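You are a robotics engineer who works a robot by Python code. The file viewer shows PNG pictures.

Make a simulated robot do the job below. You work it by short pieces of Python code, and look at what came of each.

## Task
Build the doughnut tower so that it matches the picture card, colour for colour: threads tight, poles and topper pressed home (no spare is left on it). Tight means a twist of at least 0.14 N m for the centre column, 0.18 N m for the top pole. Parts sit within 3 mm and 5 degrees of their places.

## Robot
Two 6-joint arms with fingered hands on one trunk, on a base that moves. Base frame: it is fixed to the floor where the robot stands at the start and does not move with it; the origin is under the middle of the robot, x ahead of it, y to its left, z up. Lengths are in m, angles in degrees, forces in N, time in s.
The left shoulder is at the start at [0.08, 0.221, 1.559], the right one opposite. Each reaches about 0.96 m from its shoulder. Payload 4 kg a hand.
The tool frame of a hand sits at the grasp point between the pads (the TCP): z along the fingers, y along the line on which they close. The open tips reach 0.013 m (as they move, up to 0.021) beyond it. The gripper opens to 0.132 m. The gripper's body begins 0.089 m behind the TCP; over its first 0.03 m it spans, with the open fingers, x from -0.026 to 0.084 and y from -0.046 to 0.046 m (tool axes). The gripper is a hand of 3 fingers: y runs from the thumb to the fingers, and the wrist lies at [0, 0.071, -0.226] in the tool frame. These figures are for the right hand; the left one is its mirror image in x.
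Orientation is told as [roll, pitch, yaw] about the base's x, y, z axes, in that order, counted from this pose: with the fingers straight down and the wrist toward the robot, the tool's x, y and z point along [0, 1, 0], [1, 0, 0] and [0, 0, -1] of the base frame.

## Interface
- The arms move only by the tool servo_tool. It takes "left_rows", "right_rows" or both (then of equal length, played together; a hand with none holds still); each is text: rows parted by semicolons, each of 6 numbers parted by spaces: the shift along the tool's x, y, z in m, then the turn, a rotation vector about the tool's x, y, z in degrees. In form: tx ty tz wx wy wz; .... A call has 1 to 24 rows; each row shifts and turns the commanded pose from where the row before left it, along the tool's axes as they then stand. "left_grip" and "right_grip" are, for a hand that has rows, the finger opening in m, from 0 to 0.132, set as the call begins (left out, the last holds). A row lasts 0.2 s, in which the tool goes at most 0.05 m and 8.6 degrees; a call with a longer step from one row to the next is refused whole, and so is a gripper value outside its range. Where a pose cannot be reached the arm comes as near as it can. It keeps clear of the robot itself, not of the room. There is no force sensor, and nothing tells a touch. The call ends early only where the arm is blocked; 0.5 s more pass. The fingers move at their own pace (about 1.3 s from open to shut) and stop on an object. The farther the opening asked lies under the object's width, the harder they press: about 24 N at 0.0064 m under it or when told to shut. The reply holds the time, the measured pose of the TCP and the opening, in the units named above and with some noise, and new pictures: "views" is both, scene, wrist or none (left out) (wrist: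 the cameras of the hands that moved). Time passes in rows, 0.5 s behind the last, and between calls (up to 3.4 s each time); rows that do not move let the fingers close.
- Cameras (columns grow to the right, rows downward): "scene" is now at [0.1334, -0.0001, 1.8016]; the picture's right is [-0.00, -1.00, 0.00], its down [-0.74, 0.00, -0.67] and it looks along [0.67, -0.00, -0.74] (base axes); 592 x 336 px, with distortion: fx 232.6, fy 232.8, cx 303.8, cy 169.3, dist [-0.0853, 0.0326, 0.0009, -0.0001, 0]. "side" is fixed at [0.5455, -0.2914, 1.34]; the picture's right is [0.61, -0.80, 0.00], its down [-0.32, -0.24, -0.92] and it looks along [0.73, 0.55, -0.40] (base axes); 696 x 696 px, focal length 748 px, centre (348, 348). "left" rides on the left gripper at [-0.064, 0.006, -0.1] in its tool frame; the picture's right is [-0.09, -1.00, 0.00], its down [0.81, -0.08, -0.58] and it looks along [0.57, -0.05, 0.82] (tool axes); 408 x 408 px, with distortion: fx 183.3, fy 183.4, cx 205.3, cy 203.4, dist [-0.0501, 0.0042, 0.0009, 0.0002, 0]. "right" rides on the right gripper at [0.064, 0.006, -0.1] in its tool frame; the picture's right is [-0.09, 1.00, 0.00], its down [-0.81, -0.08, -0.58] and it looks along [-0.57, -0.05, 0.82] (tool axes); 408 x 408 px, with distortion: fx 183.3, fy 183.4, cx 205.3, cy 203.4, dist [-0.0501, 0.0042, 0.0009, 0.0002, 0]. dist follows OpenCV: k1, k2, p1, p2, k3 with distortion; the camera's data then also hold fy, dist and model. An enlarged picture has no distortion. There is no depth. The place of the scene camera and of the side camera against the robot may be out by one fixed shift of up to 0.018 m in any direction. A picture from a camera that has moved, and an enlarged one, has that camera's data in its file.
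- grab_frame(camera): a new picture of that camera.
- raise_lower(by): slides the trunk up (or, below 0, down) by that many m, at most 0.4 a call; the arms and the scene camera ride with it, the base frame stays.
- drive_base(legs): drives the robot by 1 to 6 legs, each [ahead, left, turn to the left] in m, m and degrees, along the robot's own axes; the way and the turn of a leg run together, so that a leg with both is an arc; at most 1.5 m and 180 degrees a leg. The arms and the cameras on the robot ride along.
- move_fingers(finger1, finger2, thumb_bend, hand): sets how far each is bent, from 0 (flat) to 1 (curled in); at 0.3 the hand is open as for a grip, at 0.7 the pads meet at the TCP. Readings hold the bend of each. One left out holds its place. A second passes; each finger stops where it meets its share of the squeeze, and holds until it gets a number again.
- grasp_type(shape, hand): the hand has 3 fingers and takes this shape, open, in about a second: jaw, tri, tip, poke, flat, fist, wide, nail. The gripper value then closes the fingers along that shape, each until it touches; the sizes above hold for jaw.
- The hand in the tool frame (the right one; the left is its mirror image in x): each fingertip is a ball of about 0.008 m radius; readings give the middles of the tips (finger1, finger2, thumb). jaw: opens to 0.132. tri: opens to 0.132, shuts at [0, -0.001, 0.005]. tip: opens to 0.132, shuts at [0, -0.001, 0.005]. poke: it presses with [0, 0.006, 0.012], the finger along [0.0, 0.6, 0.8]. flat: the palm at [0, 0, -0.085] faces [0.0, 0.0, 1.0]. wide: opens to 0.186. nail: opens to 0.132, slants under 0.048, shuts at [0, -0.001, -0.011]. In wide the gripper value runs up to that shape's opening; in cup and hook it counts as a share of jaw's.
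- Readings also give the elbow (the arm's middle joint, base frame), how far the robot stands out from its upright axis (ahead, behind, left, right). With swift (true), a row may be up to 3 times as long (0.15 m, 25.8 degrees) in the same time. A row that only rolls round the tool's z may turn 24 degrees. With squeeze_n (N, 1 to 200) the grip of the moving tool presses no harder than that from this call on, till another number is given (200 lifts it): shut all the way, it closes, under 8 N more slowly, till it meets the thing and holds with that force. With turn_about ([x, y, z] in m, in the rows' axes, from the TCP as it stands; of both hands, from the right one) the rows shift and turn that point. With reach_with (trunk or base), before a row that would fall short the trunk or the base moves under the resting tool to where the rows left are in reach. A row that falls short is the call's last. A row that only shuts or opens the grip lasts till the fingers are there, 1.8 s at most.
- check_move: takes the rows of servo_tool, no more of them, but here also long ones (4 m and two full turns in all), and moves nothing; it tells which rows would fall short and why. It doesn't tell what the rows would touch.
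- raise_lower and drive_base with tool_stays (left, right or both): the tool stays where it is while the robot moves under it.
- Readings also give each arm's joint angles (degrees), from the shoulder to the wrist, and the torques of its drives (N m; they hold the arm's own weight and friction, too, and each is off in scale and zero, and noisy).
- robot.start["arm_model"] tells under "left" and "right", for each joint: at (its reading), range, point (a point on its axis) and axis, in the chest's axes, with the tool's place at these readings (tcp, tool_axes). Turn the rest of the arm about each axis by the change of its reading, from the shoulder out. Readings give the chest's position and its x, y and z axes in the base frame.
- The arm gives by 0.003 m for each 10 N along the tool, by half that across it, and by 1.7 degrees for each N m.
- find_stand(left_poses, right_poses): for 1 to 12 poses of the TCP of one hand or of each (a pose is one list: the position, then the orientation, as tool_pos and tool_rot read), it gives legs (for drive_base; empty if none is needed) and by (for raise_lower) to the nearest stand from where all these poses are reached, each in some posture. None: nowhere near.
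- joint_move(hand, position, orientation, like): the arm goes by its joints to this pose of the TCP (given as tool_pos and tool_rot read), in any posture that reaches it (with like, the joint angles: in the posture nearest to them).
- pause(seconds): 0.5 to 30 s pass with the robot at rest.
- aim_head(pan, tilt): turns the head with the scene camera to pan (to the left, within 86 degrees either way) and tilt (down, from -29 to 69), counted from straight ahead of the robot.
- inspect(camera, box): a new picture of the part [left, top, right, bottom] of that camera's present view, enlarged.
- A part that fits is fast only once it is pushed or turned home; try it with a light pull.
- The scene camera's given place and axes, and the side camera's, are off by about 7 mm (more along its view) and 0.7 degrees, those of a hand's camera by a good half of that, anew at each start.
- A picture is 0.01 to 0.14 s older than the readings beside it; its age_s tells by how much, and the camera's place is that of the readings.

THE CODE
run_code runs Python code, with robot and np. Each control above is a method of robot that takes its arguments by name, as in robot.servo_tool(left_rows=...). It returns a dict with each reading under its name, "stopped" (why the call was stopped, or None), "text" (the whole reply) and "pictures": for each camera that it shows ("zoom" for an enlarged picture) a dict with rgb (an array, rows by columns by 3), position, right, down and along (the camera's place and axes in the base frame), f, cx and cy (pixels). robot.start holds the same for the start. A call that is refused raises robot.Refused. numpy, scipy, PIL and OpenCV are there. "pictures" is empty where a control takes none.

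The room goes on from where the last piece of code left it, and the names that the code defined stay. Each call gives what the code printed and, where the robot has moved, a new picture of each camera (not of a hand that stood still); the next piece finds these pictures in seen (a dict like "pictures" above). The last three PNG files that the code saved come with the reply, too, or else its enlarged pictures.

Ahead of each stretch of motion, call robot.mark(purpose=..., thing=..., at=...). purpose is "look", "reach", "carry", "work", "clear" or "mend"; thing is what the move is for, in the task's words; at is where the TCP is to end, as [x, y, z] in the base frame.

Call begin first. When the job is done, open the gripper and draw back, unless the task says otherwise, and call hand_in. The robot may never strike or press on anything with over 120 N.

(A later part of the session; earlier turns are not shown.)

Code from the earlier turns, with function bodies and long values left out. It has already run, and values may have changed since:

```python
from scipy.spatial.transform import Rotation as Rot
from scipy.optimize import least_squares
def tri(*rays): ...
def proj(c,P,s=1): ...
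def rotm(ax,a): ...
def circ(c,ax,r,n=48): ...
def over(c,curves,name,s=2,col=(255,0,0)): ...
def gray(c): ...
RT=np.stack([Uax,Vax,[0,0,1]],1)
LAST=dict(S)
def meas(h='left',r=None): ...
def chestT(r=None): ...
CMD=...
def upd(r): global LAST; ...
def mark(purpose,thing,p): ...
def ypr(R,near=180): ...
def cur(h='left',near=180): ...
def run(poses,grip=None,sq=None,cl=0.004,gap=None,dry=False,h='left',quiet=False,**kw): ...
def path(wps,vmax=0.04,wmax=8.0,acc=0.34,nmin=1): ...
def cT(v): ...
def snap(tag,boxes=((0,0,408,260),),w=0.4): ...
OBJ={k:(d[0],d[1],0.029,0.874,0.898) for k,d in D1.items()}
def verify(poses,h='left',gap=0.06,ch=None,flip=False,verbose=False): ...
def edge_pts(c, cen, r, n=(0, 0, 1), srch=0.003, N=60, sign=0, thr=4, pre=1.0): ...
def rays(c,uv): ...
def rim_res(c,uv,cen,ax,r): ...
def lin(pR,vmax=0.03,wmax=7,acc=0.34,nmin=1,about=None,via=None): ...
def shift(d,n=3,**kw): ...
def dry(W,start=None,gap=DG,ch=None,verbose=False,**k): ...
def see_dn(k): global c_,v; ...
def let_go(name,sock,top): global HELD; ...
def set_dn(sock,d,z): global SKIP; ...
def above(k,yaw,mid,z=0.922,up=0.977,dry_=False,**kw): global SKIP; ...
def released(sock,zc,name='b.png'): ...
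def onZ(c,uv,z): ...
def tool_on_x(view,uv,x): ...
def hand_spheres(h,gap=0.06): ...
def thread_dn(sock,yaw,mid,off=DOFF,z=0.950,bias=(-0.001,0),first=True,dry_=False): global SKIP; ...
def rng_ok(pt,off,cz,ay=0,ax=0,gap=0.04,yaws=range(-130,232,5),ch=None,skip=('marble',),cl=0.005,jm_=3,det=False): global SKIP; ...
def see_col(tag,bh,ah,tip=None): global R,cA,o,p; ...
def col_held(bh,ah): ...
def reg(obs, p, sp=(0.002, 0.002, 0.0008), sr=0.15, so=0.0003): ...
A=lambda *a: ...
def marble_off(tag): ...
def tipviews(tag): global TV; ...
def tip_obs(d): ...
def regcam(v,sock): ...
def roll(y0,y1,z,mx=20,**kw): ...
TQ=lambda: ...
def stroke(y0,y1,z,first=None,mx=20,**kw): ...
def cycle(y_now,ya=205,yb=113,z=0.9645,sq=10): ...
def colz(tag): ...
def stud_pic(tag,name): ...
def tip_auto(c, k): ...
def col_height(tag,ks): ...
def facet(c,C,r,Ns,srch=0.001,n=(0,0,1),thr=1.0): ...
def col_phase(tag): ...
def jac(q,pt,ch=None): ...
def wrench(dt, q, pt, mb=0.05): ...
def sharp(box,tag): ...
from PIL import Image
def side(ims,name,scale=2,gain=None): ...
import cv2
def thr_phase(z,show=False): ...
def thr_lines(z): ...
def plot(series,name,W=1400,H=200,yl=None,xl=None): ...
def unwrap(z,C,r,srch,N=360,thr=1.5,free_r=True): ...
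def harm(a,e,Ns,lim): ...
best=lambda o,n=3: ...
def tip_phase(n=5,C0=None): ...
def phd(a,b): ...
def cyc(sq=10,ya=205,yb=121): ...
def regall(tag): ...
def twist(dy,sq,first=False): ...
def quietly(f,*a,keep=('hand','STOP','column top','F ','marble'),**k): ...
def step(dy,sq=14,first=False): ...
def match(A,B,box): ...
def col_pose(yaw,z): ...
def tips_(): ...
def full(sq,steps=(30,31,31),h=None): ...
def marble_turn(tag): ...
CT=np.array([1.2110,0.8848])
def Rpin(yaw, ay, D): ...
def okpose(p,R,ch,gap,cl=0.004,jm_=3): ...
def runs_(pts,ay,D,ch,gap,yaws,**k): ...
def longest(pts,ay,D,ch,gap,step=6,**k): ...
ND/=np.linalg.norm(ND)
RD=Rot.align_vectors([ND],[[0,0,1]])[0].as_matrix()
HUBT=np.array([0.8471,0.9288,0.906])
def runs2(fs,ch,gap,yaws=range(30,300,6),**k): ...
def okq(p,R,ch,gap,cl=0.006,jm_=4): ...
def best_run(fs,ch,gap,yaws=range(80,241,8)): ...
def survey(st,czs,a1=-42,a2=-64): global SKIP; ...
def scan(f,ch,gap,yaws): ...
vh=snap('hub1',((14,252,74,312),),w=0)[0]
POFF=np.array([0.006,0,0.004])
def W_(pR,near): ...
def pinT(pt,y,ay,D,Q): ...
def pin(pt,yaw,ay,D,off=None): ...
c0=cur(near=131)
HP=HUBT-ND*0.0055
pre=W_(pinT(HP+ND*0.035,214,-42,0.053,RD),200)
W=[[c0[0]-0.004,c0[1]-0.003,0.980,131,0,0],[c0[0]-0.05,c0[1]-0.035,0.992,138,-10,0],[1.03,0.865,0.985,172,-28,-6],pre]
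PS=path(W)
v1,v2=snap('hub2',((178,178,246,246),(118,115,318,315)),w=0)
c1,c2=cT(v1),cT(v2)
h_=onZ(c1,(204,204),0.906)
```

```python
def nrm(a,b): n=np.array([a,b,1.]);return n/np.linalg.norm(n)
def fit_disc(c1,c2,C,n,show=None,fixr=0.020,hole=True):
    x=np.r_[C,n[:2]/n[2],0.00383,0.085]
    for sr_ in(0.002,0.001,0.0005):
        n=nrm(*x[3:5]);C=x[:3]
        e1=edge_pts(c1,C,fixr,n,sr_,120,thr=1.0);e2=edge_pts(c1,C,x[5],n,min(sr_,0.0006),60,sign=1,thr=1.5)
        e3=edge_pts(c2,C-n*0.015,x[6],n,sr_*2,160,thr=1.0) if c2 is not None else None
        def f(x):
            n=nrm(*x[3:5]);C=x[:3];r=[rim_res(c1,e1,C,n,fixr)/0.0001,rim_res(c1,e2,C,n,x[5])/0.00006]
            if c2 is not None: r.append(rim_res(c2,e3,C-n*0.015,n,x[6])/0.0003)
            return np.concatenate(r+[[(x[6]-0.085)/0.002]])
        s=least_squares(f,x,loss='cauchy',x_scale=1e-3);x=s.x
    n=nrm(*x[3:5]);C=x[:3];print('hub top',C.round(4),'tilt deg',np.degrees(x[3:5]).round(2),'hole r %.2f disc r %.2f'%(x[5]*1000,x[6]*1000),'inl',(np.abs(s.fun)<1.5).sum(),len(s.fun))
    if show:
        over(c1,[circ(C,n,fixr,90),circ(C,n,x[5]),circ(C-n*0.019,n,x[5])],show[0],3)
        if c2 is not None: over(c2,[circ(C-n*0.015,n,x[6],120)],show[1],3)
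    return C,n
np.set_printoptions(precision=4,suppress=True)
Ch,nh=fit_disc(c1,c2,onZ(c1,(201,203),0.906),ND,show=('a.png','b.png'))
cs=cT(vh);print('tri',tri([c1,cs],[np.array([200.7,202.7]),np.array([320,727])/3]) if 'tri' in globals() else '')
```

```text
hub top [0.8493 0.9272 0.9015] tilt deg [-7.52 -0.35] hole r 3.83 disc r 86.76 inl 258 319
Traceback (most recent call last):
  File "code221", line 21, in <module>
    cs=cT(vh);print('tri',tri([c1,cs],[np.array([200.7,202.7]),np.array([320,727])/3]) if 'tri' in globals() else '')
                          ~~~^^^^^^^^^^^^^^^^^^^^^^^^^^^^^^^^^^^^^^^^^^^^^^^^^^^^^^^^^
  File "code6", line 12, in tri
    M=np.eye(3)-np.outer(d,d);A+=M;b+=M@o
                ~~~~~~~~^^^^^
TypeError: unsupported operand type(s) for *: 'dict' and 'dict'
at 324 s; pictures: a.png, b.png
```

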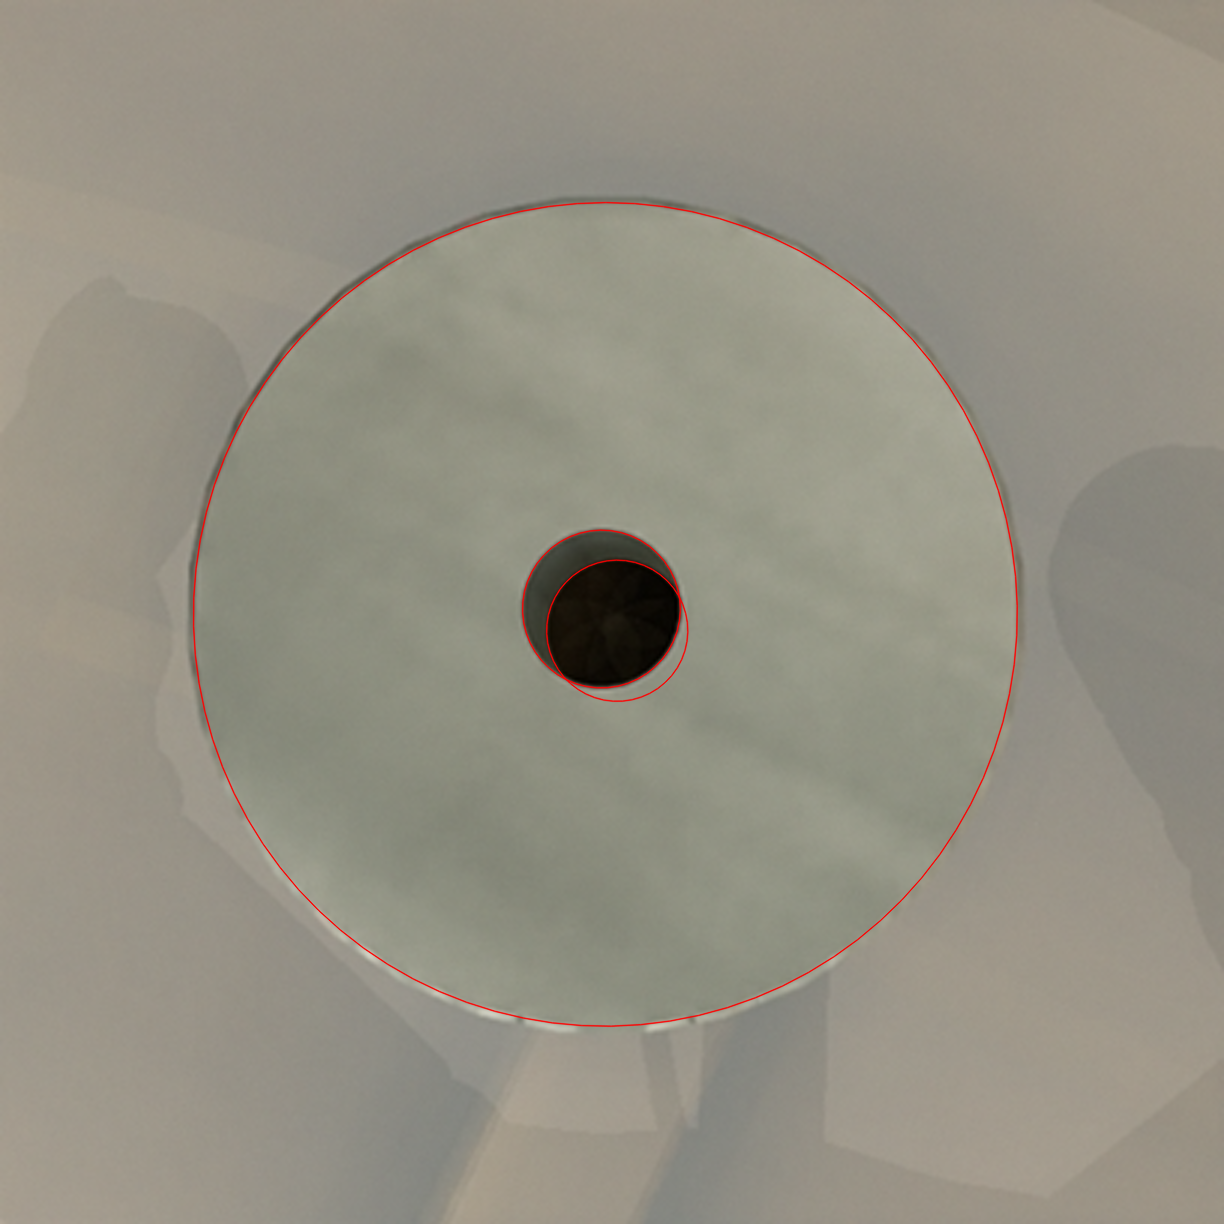

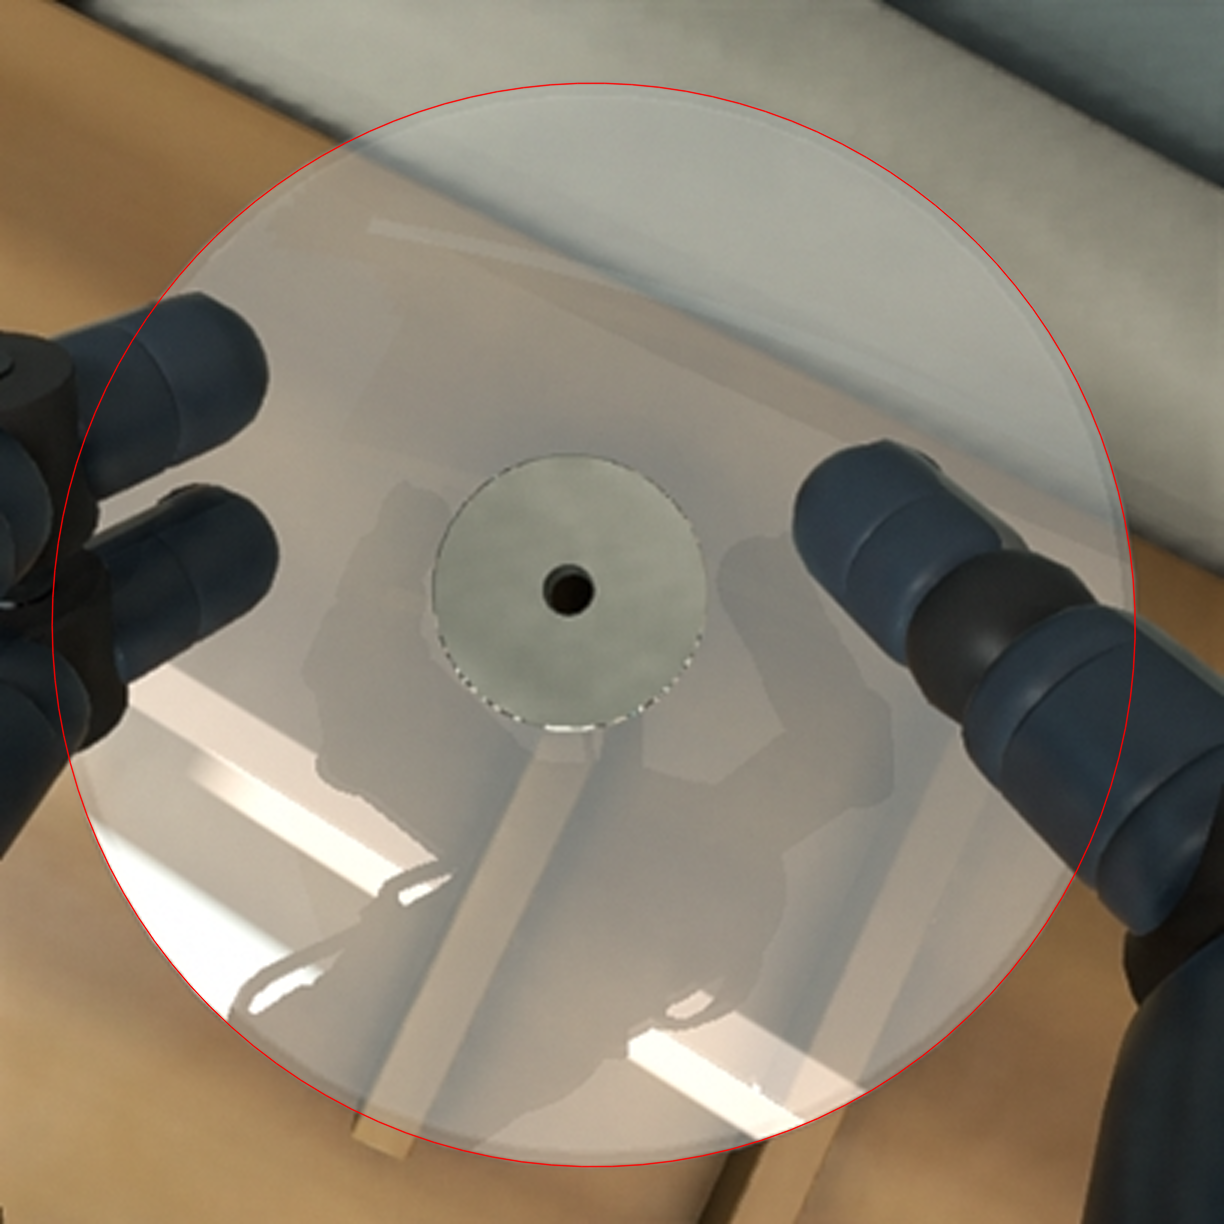

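```python
Ch,nh=fit_disc(c1,c2,onZ(c1,(201,203),0.905),ND,fixr=0.0196)
o1,d1=c1['position'],rays(c1,np.array([[200.7,202.7]]))[0];o2,d2=cs['position'],rays(cs,np.array([[320,727.]])/3)[0]
t=np.linalg.lstsq(np.column_stack([d1,-d2]),o2-o1,rcond=None)[0];print(o1+d1*t[0],o2+d2*t[1])
print('meas-cmd',(meas()[0]-CMD['left'][0])*1000)
```

```text
hub top [0.8491 0.9271 0.9048] tilt deg [-7.46 -0.38] hole r 3.75 disc r 85.10 inl 253 322
[0.8492 0.9272 0.9031] [0.8491 0.9301 0.9033]
meas-cmd [-2.743   0.3032  0.4529]
at 324 s; pictures: none, as the robot has not moved
```

```python
ND=nrm(np.radians(-7.7),np.radians(-0.3));RD=Rot.align_vectors([ND],[[0,0,1]])[0].as_matrix()
HUBT=np.array([0.8491,0.9271,0.9043]);HP=HUBT-ND*0.0055
tg=pinT(HP+ND*0.003,214,-42,0.053,RD);e=(meas()[0]-CMD['left'][0])*0.5
SKIP={'marble','hub','disc'}
mark('reach','clear disc',tg[0])
run(lin((tg[0]-e,tg[1]),vmax=0.014))
def see_hub(tag,C0,n0,big=True,show=None):
    c0=cT(snap(tag,((0,0,408,408),),w=0)[0]);uv=proj(c0,np.array(C0)[None])[0]
    v=snap(tag,((uv[0]-40,uv[1]-40,uv[0]+40,uv[1]+40),(uv[0]-135,uv[1]-135,uv[0]+135,uv[1]+135)),w=0);c1,c2=cT(v[0]),cT(v[1])
    g=cv2.GaussianBlur(gray(c1),(0,0),9);sub=g[140:268,140:268];iy,ix=np.unravel_index(sub.argmin(),sub.shape)
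    C=onZ(c1,(ix+140.5,iy+140.5),C0[2])
    C,n=fit_disc(c1,c2 if big else None,C,np.array(n0),fixr=0.0196,show=show)
    p,R=meas();print('in hand: pinch-level centre',((R.T@(C-n*0.0055-p))*1000).round(1),'normal',(R.T@n).round(4));return C,n,c1
Ch,nh,_=see_hub('hub3',HUBT,ND,show=('a.png','b.png'))
```

```text
5 rows ((0.0253, 'fore1-toppole', 5), 24.6, 'maxdq', 2.0) every row is in reach
t 325.7 left p [0.8465 0.929  0.9089] err mm [-3.5 -0.   0.4] rot [-0.14 -0.17  0.16] gap 0.0575 q [42.7, -3.1, 0.0, 119.4, 0.4, -64.4, 127.8] chest z 1.347 stopped None
hub top [0.8489 0.9266 0.9054] tilt deg [-7.58 -0.41] hole r 3.76 disc r 85.28 inl 288 325
in hand: pinch-level centre [ 8.3 -2.1  4.9] normal [-0.6486  0.1449 -0.7472]
at 326 s; pictures: scene, left, side, a.png, b.png
```

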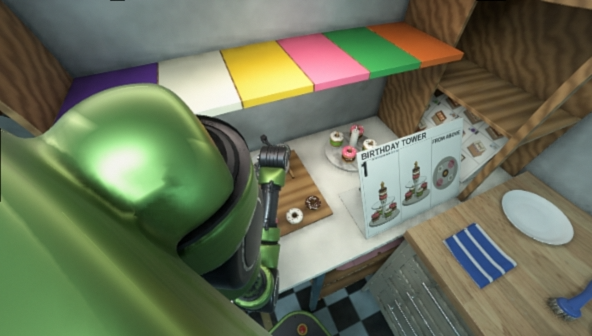

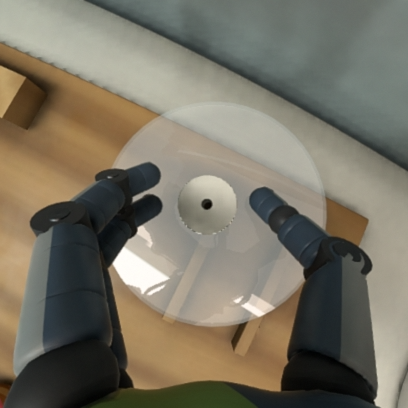

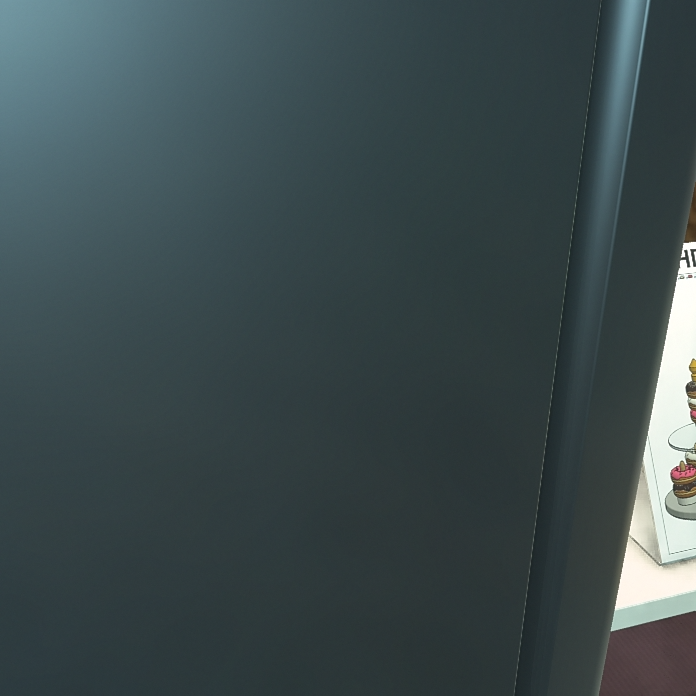

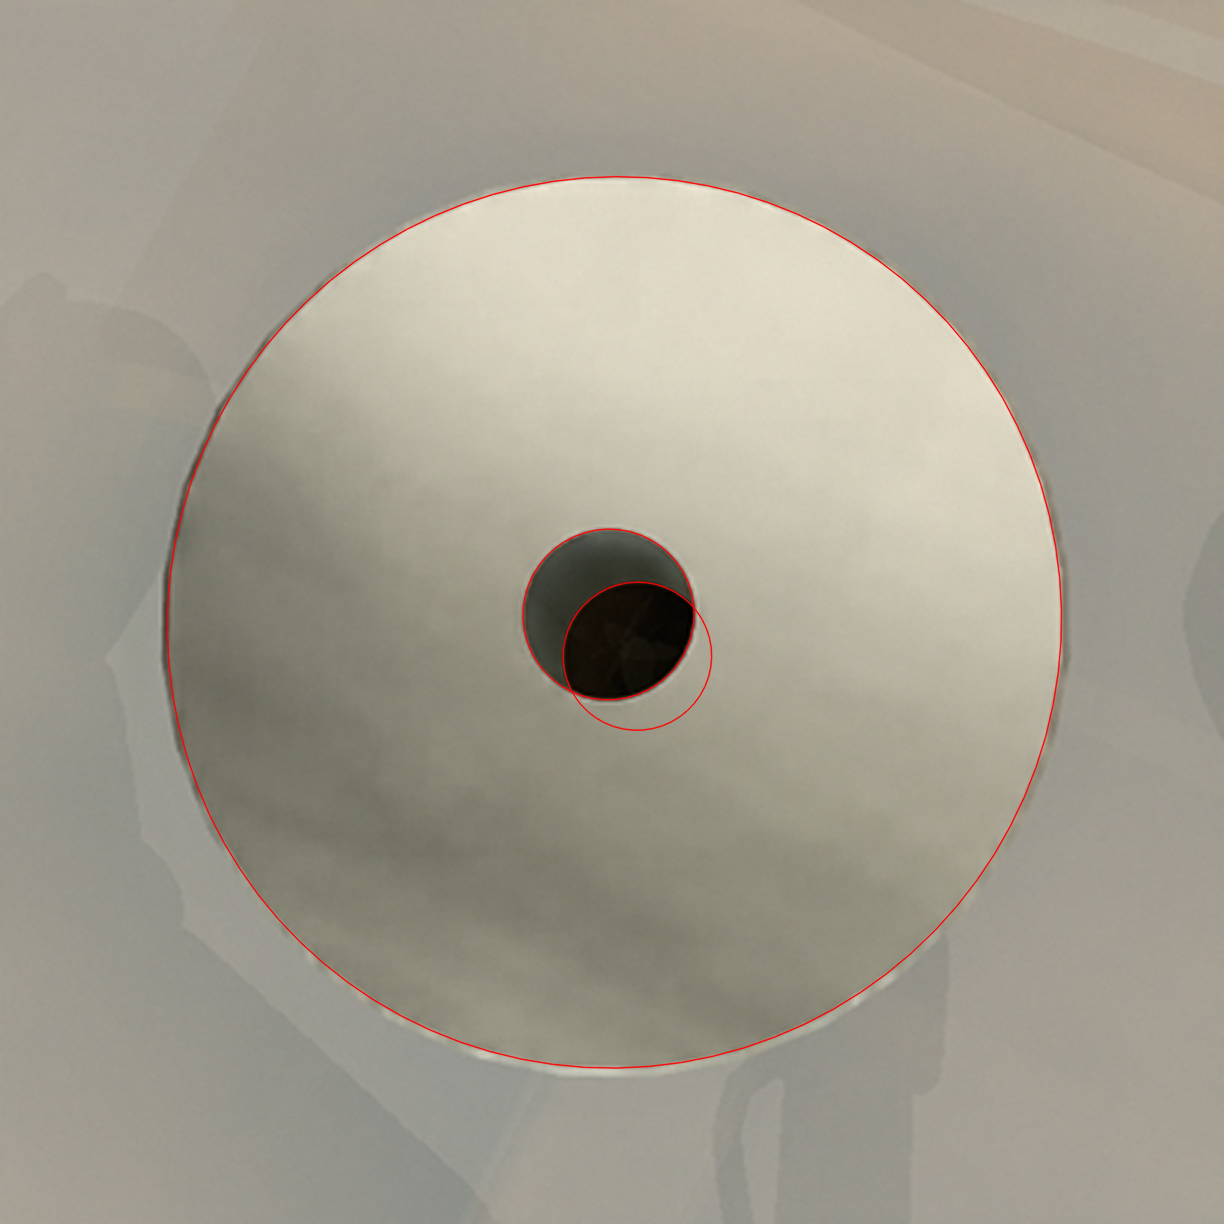

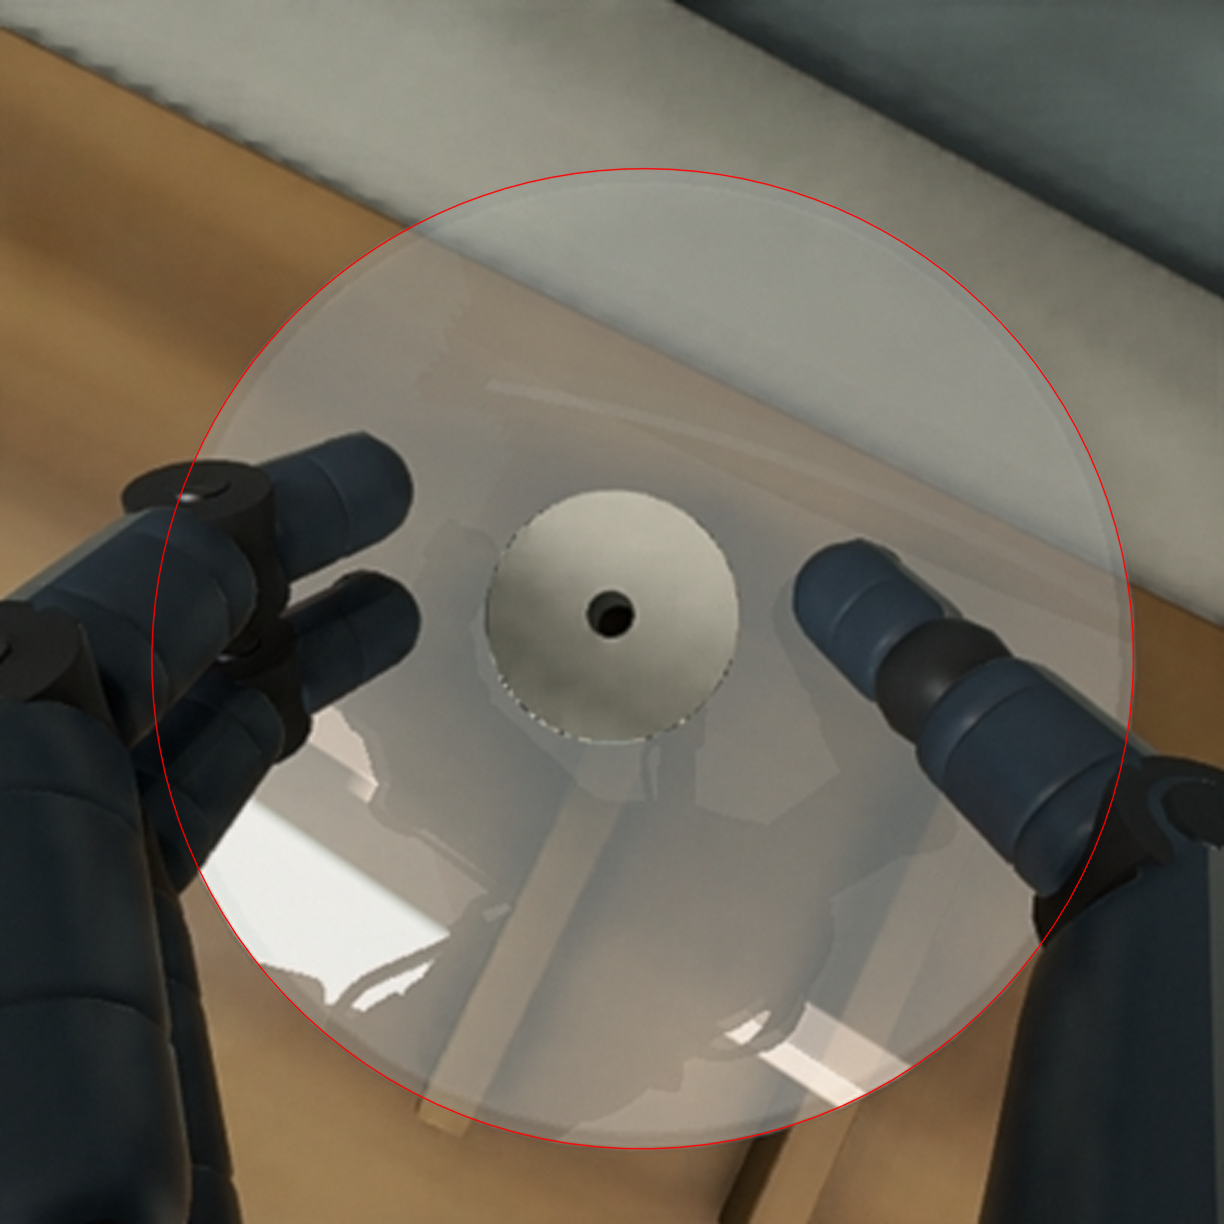

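```python
def fingers(**k):
    upd(robot.move_fingers(hand='left',**k));print('t',LAST['t'],'bend',LAST['left_bend'],'tips',(np.array(LAST['left_fingertips'])*1000).round(1).tolist())
p,R=meas();d=Ch-nh*0.0055-(p+R@POFF);print(d*1000)
shift(d,n=2,gap=0.058)
fingers(finger2=0.632,thumb_bend=0.61)
Ch2,nh2,_=see_hub('hub4',Ch,nh,show=('a.png','b.png'))
```

```text
[ 2.3453 -0.2717 -2.1484]
2 rows ((0.0256, 'fore1-toppole', 1), 28.6, 'maxdq', 0.2) every row is in reach
t 326.5 left p [0.8485 0.9305 0.9067] err mm [-3.9  1.7  0.4] rot [-0.14 -0.17  0.16] gap 0.0575 q [42.5, -3.1, 0.0, 119.0, 0.2, -64.0, 128.0] chest z 1.347 stopped None
t 327.9 bend [0.53, 0.57, 0.62] tips [[-11.8, 37.1, 4.9], [12.3, 28.8, 7.0], [-0.2, -22.5, 4.0]]
hub top [0.8453 0.9263 0.9046] tilt deg [-7.15 -0.38] hole r 3.77 disc r 85.33 inl 270 319
in hand: pinch-level centre [6.6 3.7 4.7] normal [-0.647   0.1415 -0.7492]
at 328 s; pictures: scene, left, side, a.png, b.png
```

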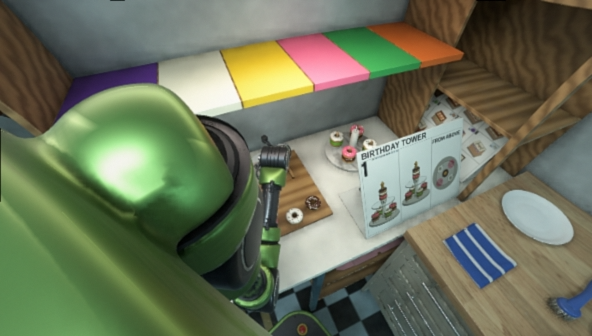

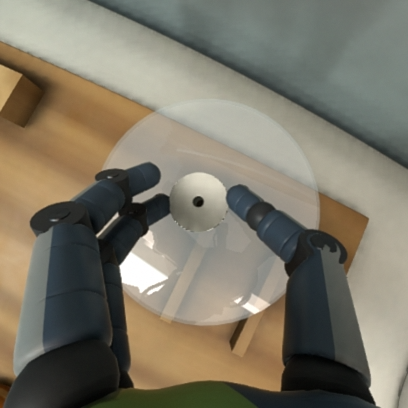

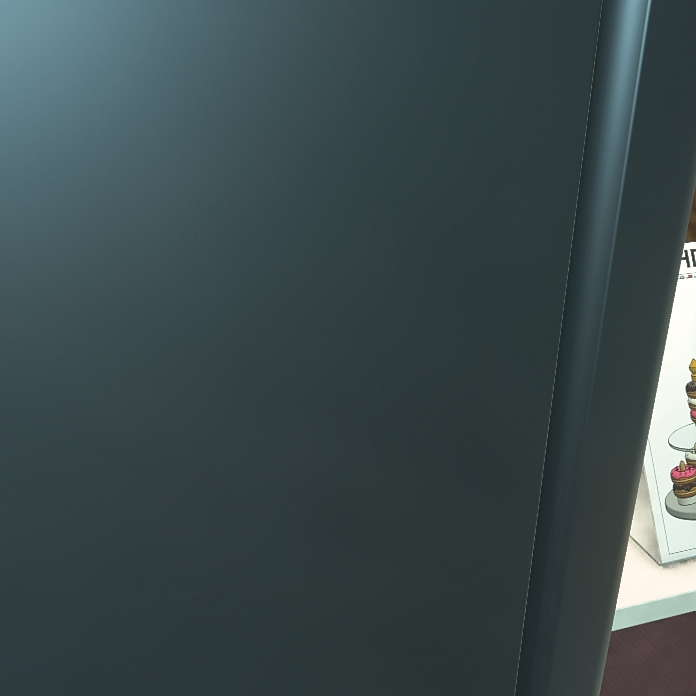

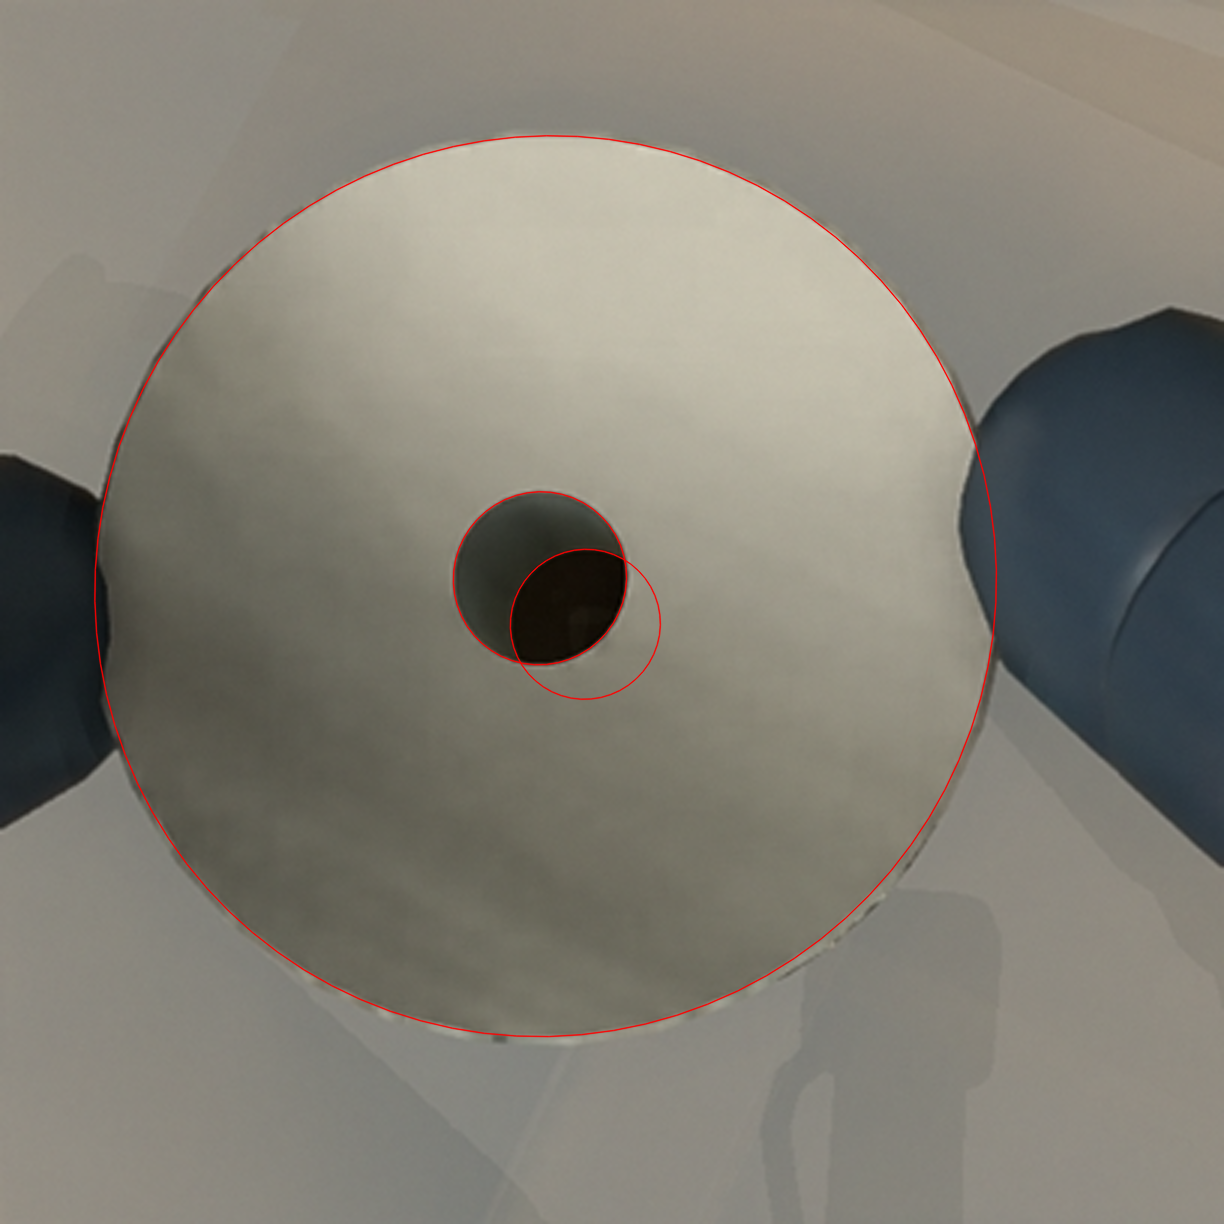

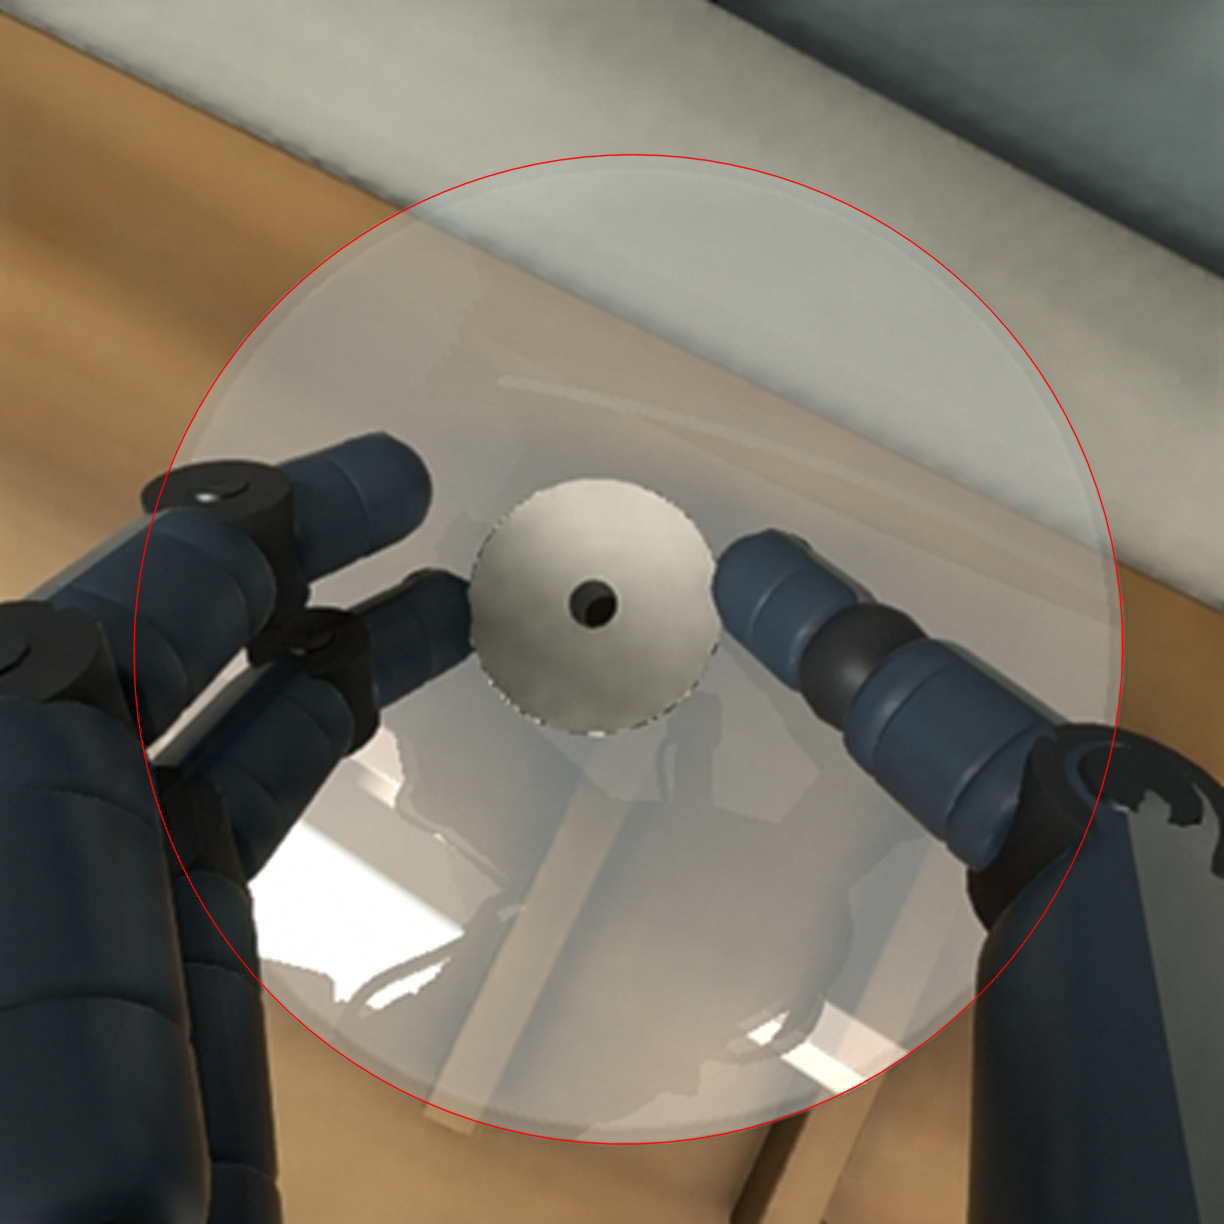

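```python
p,R=meas();bh=R.T@(Ch2-p);nhh=R.T@nh2      # hub top centre and normal in the hand
def disc_held(bh,nhh):
    o=[np.hstack([circ(bh-nhh*0.017,nhh,r,int(r*500)+1),np.full((int(r*500)+1,1),0.003)]) for r in(0.083,0.06,0.035)]
    return np.vstack(o)
def level(R,nhh):
    return Rot.align_vectors([[0,0,1]],[R@nhh])[0].as_matrix()@R
pc,Rc=CMD['left'];R1=level(Rc,nhh);top=pc+Rc@bh
mark('carry','clear disc',[*CT,1.0])
run(lin((top+[0,0,0.025]-R1@bh,R1),vmax=0.008,wmax=2.5,about=bh),gap=0.058)
p,R=meas();Ch3,nh3,_=see_hub('hub5',p+R@bh,R@nhh,show=('a.png','b.png'));print(LAST['left_fingertips'],ypr(CMD['left'][1],200))
```

```text
6 rows ((0.0268, 'fore1-toppole', 1), 28.0, 'maxdq', 2.1) every row is in reach
t 329.5 left p [0.8493 0.93   0.9316] err mm [-3.4  1.2  0.8] rot [-0.13  0.01  0.07] gap 0.0456 q [39.3, 0.2, 0.0, 120.0, -6.4, -72.2, 127.4] chest z 1.347 stopped None
hub top [0.8465 0.9267 0.9289] tilt deg [-0.14  0.01] hole r 3.76 disc r 85.31 inl 257 321
in hand: pinch-level centre [7.1 2.7 5.4] normal [-0.6461  0.1447 -0.7494]
[[-0.0118, 0.0371, 0.0049], [0.0112, 0.0282, 0.0072], [-0.0002, -0.0228, 0.0054]] [197.434  -40.3168 -10.694 ]
at 329 s; pictures: scene, left, side, a.png, b.png
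```

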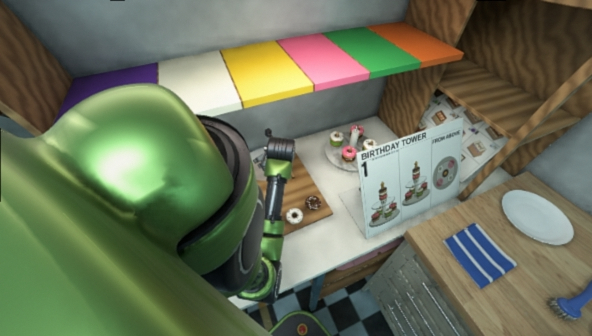

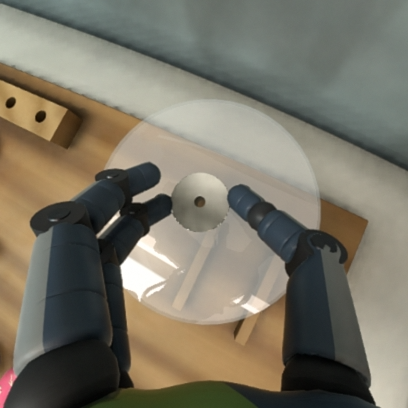

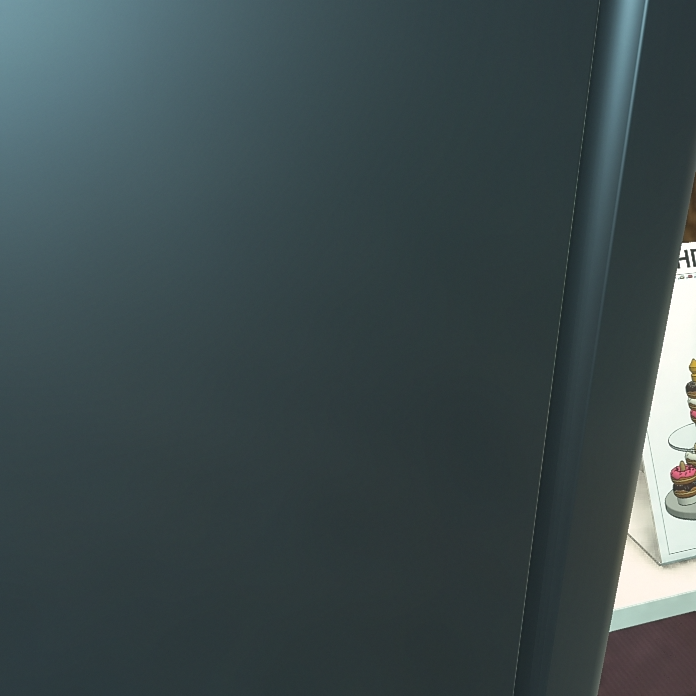

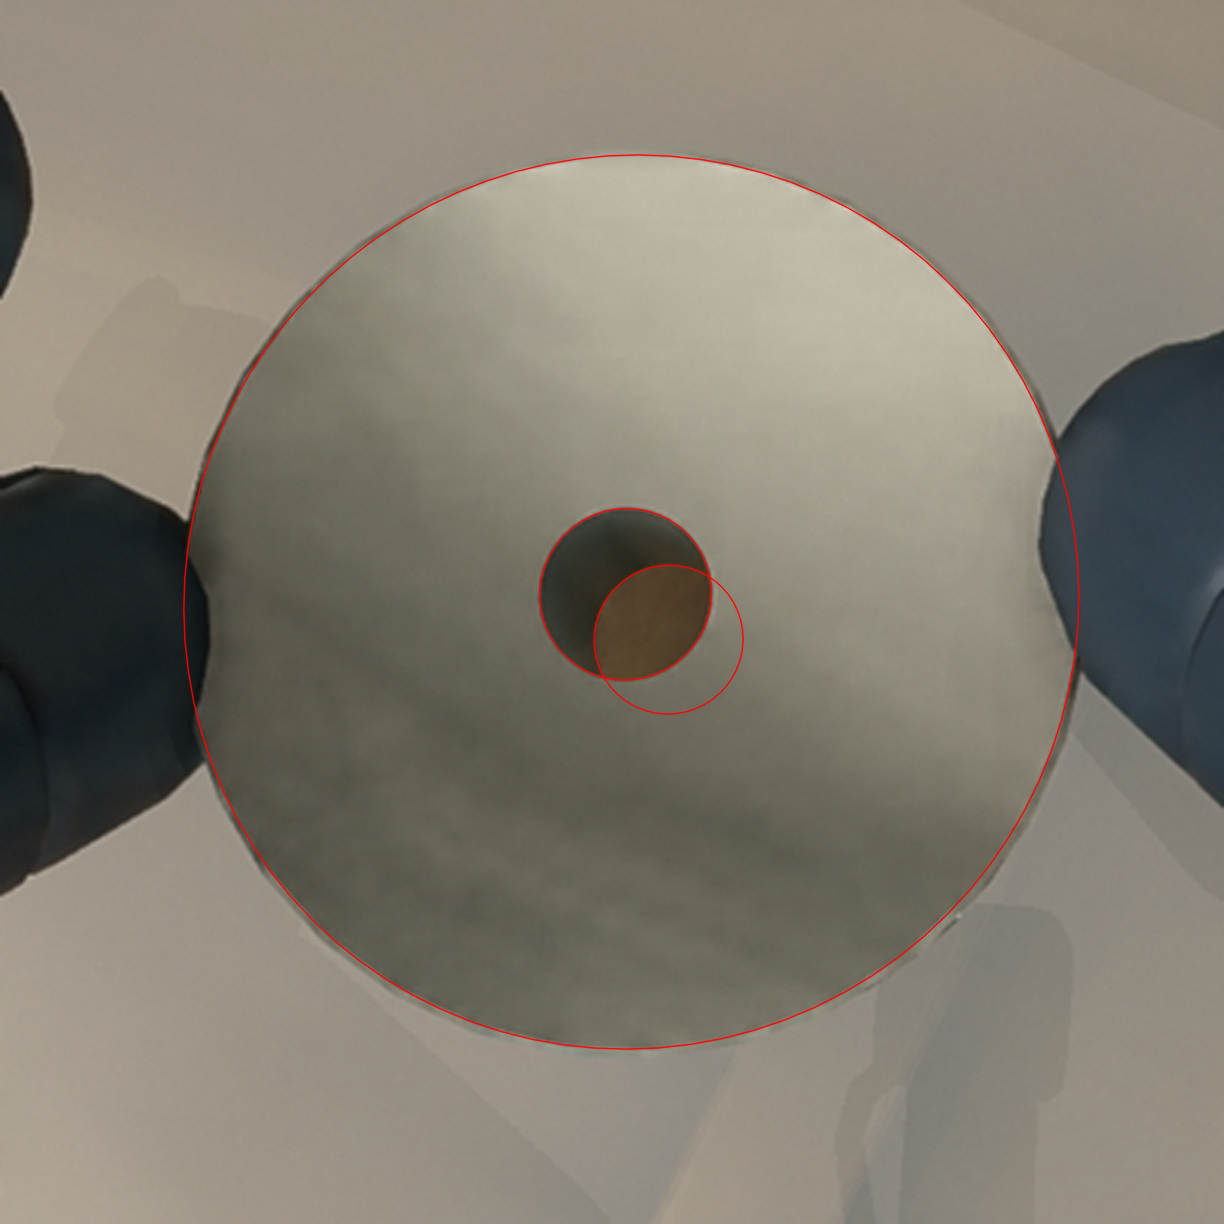

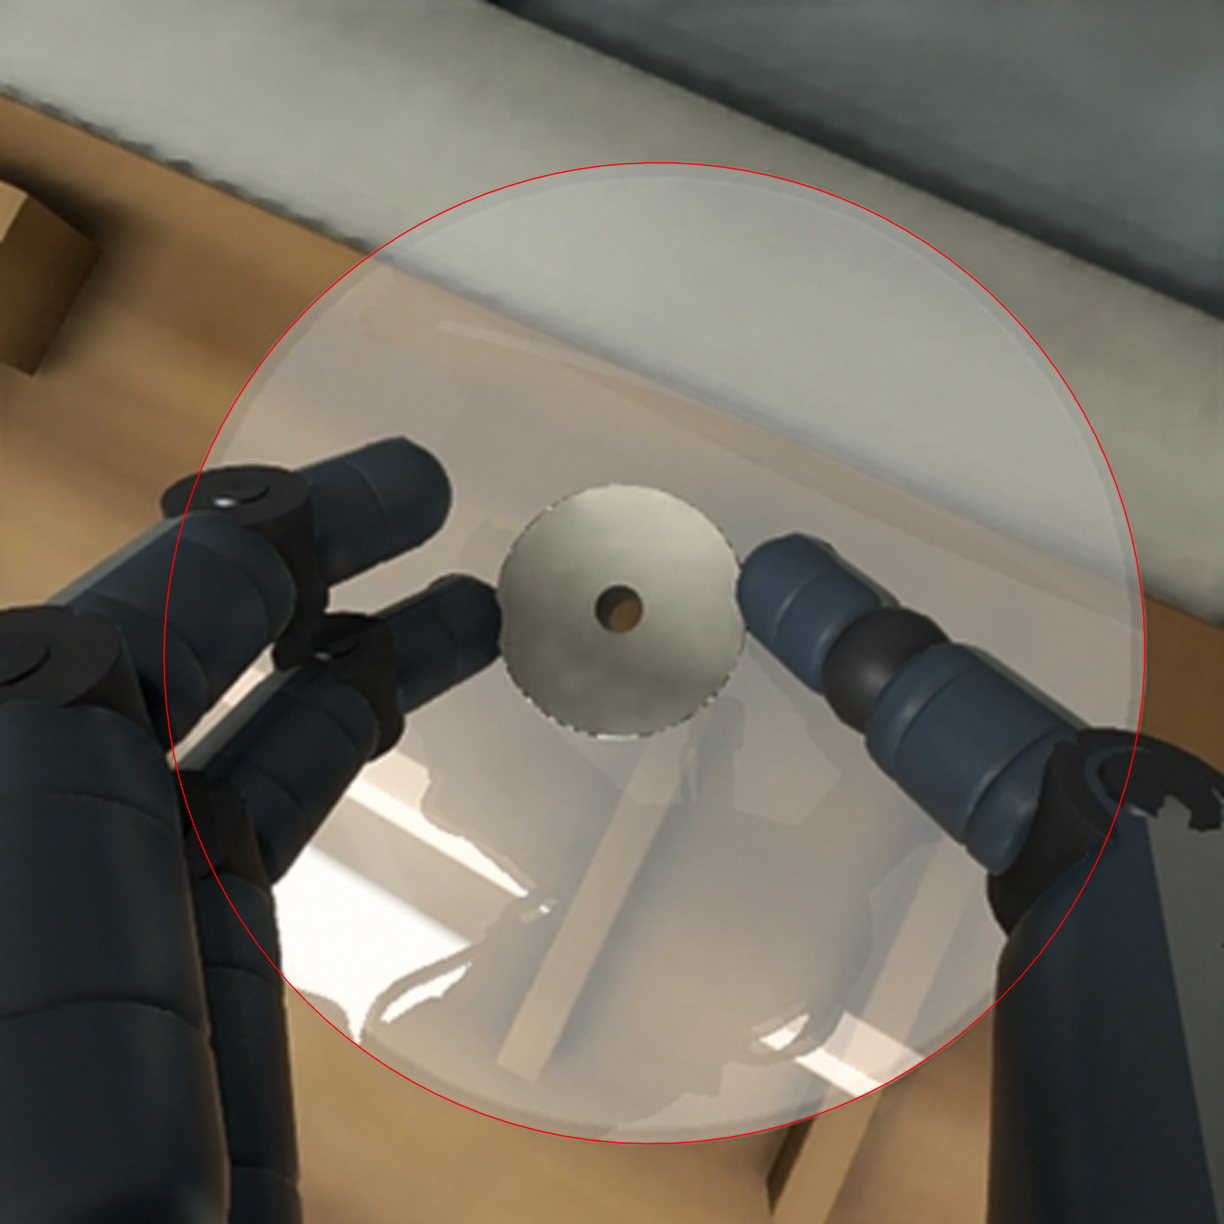

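```python
upd(robot.pause(seconds=1.5));print(LAST['t'])
p,R=meas();Ch3,nh3,_=see_hub('hub6',p+R@bh,R@nhh);print(LAST['left_fingertips'])
bh=R.T@(Ch3-p);nhh=R.T@nh3;HELD=disc_held(bh,nhh)
def over_pose(xyz,yaw,R_=None):
    # pose that puts the hub's top centre at xyz with the disc level
    Rl=level(R_ if R_ is not None else CMD['left'][1],nhh);y0=ypr(Rl,yaw)[0];Rl=rotm([0,0,1],np.radians(yaw-y0))@Rl
    return np.array(xyz)-Rl@bh,Rl
SKIP={'marble','hub','disc'}
for lift in(0.10,0.12,0.133):
    ch=(chestT()[0]+[0,0,lift],chestT()[1]);pc,Rc=CMD['left'];print(lift,verify([(pc+[0,0,lift],Rc)],gap=0.058,ch=ch))
    print(scan(lambda y:over_pose([*CT,1.036],y),ch,0.058,range(140,200,10)))
```

```text
331.0
hub top [0.8464 0.9268 0.9288] tilt deg [ 0.06 -0.18] hole r 3.77 disc r 85.28 inl 246 319
in hand: pinch-level centre [7.  2.7 5.3] normal [-0.6429  0.143  -0.7525]
[[-0.0118, 0.0371, 0.0049], [0.0112, 0.0282, 0.0072], [-0.0002, -0.0228, 0.0054]]
0.1 ((0.0246, 'wrist-shelf', 1), 28.0, 'maxdq', 0)
140:10 wrist-shelf j45 q7=92 | 150:19 wrist-shelf j49 q7=104 | 160:14 fore2-card j52 q7=117 | 170:4 fore1-card j41 q7=130 | 180:-2 fore1-card j28 q7=143 | 190:4 fore1-card j15 q7=156
0.12 ((0.0046, 'wrist-shelf', 1), 28.0, 'maxdq', 0)
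140:10 wrist-shelf j48 q7=91 | 150:19 wrist-shelf j52 q7=104 | 160:19 wrist-shelf j54 q7=117 | 170:12 fore1-card j40 q7=131 | 180:7 fore1-card j27 q7=144 | 190:13 fore1-card j14 q7=157
0.133 ((-0.0084, 'wrist-shelf', 1), 28.0, 'maxdq', 0)
140:9 wrist-shelf j50 q7=90 | 150:19 wrist-shelf j54 q7=103 | 160:19 wrist-shelf j54 q7=117 | 170:15 wrist-shelf j40 q7=131 | 180:13 fore1-card j26 q7=145 | 190:16 wrist-shelf j13 q7=158
at 331 s; pictures: scene, side, 1028_zoom.png, 1029_zoom.png, 1030_zoom.png
```

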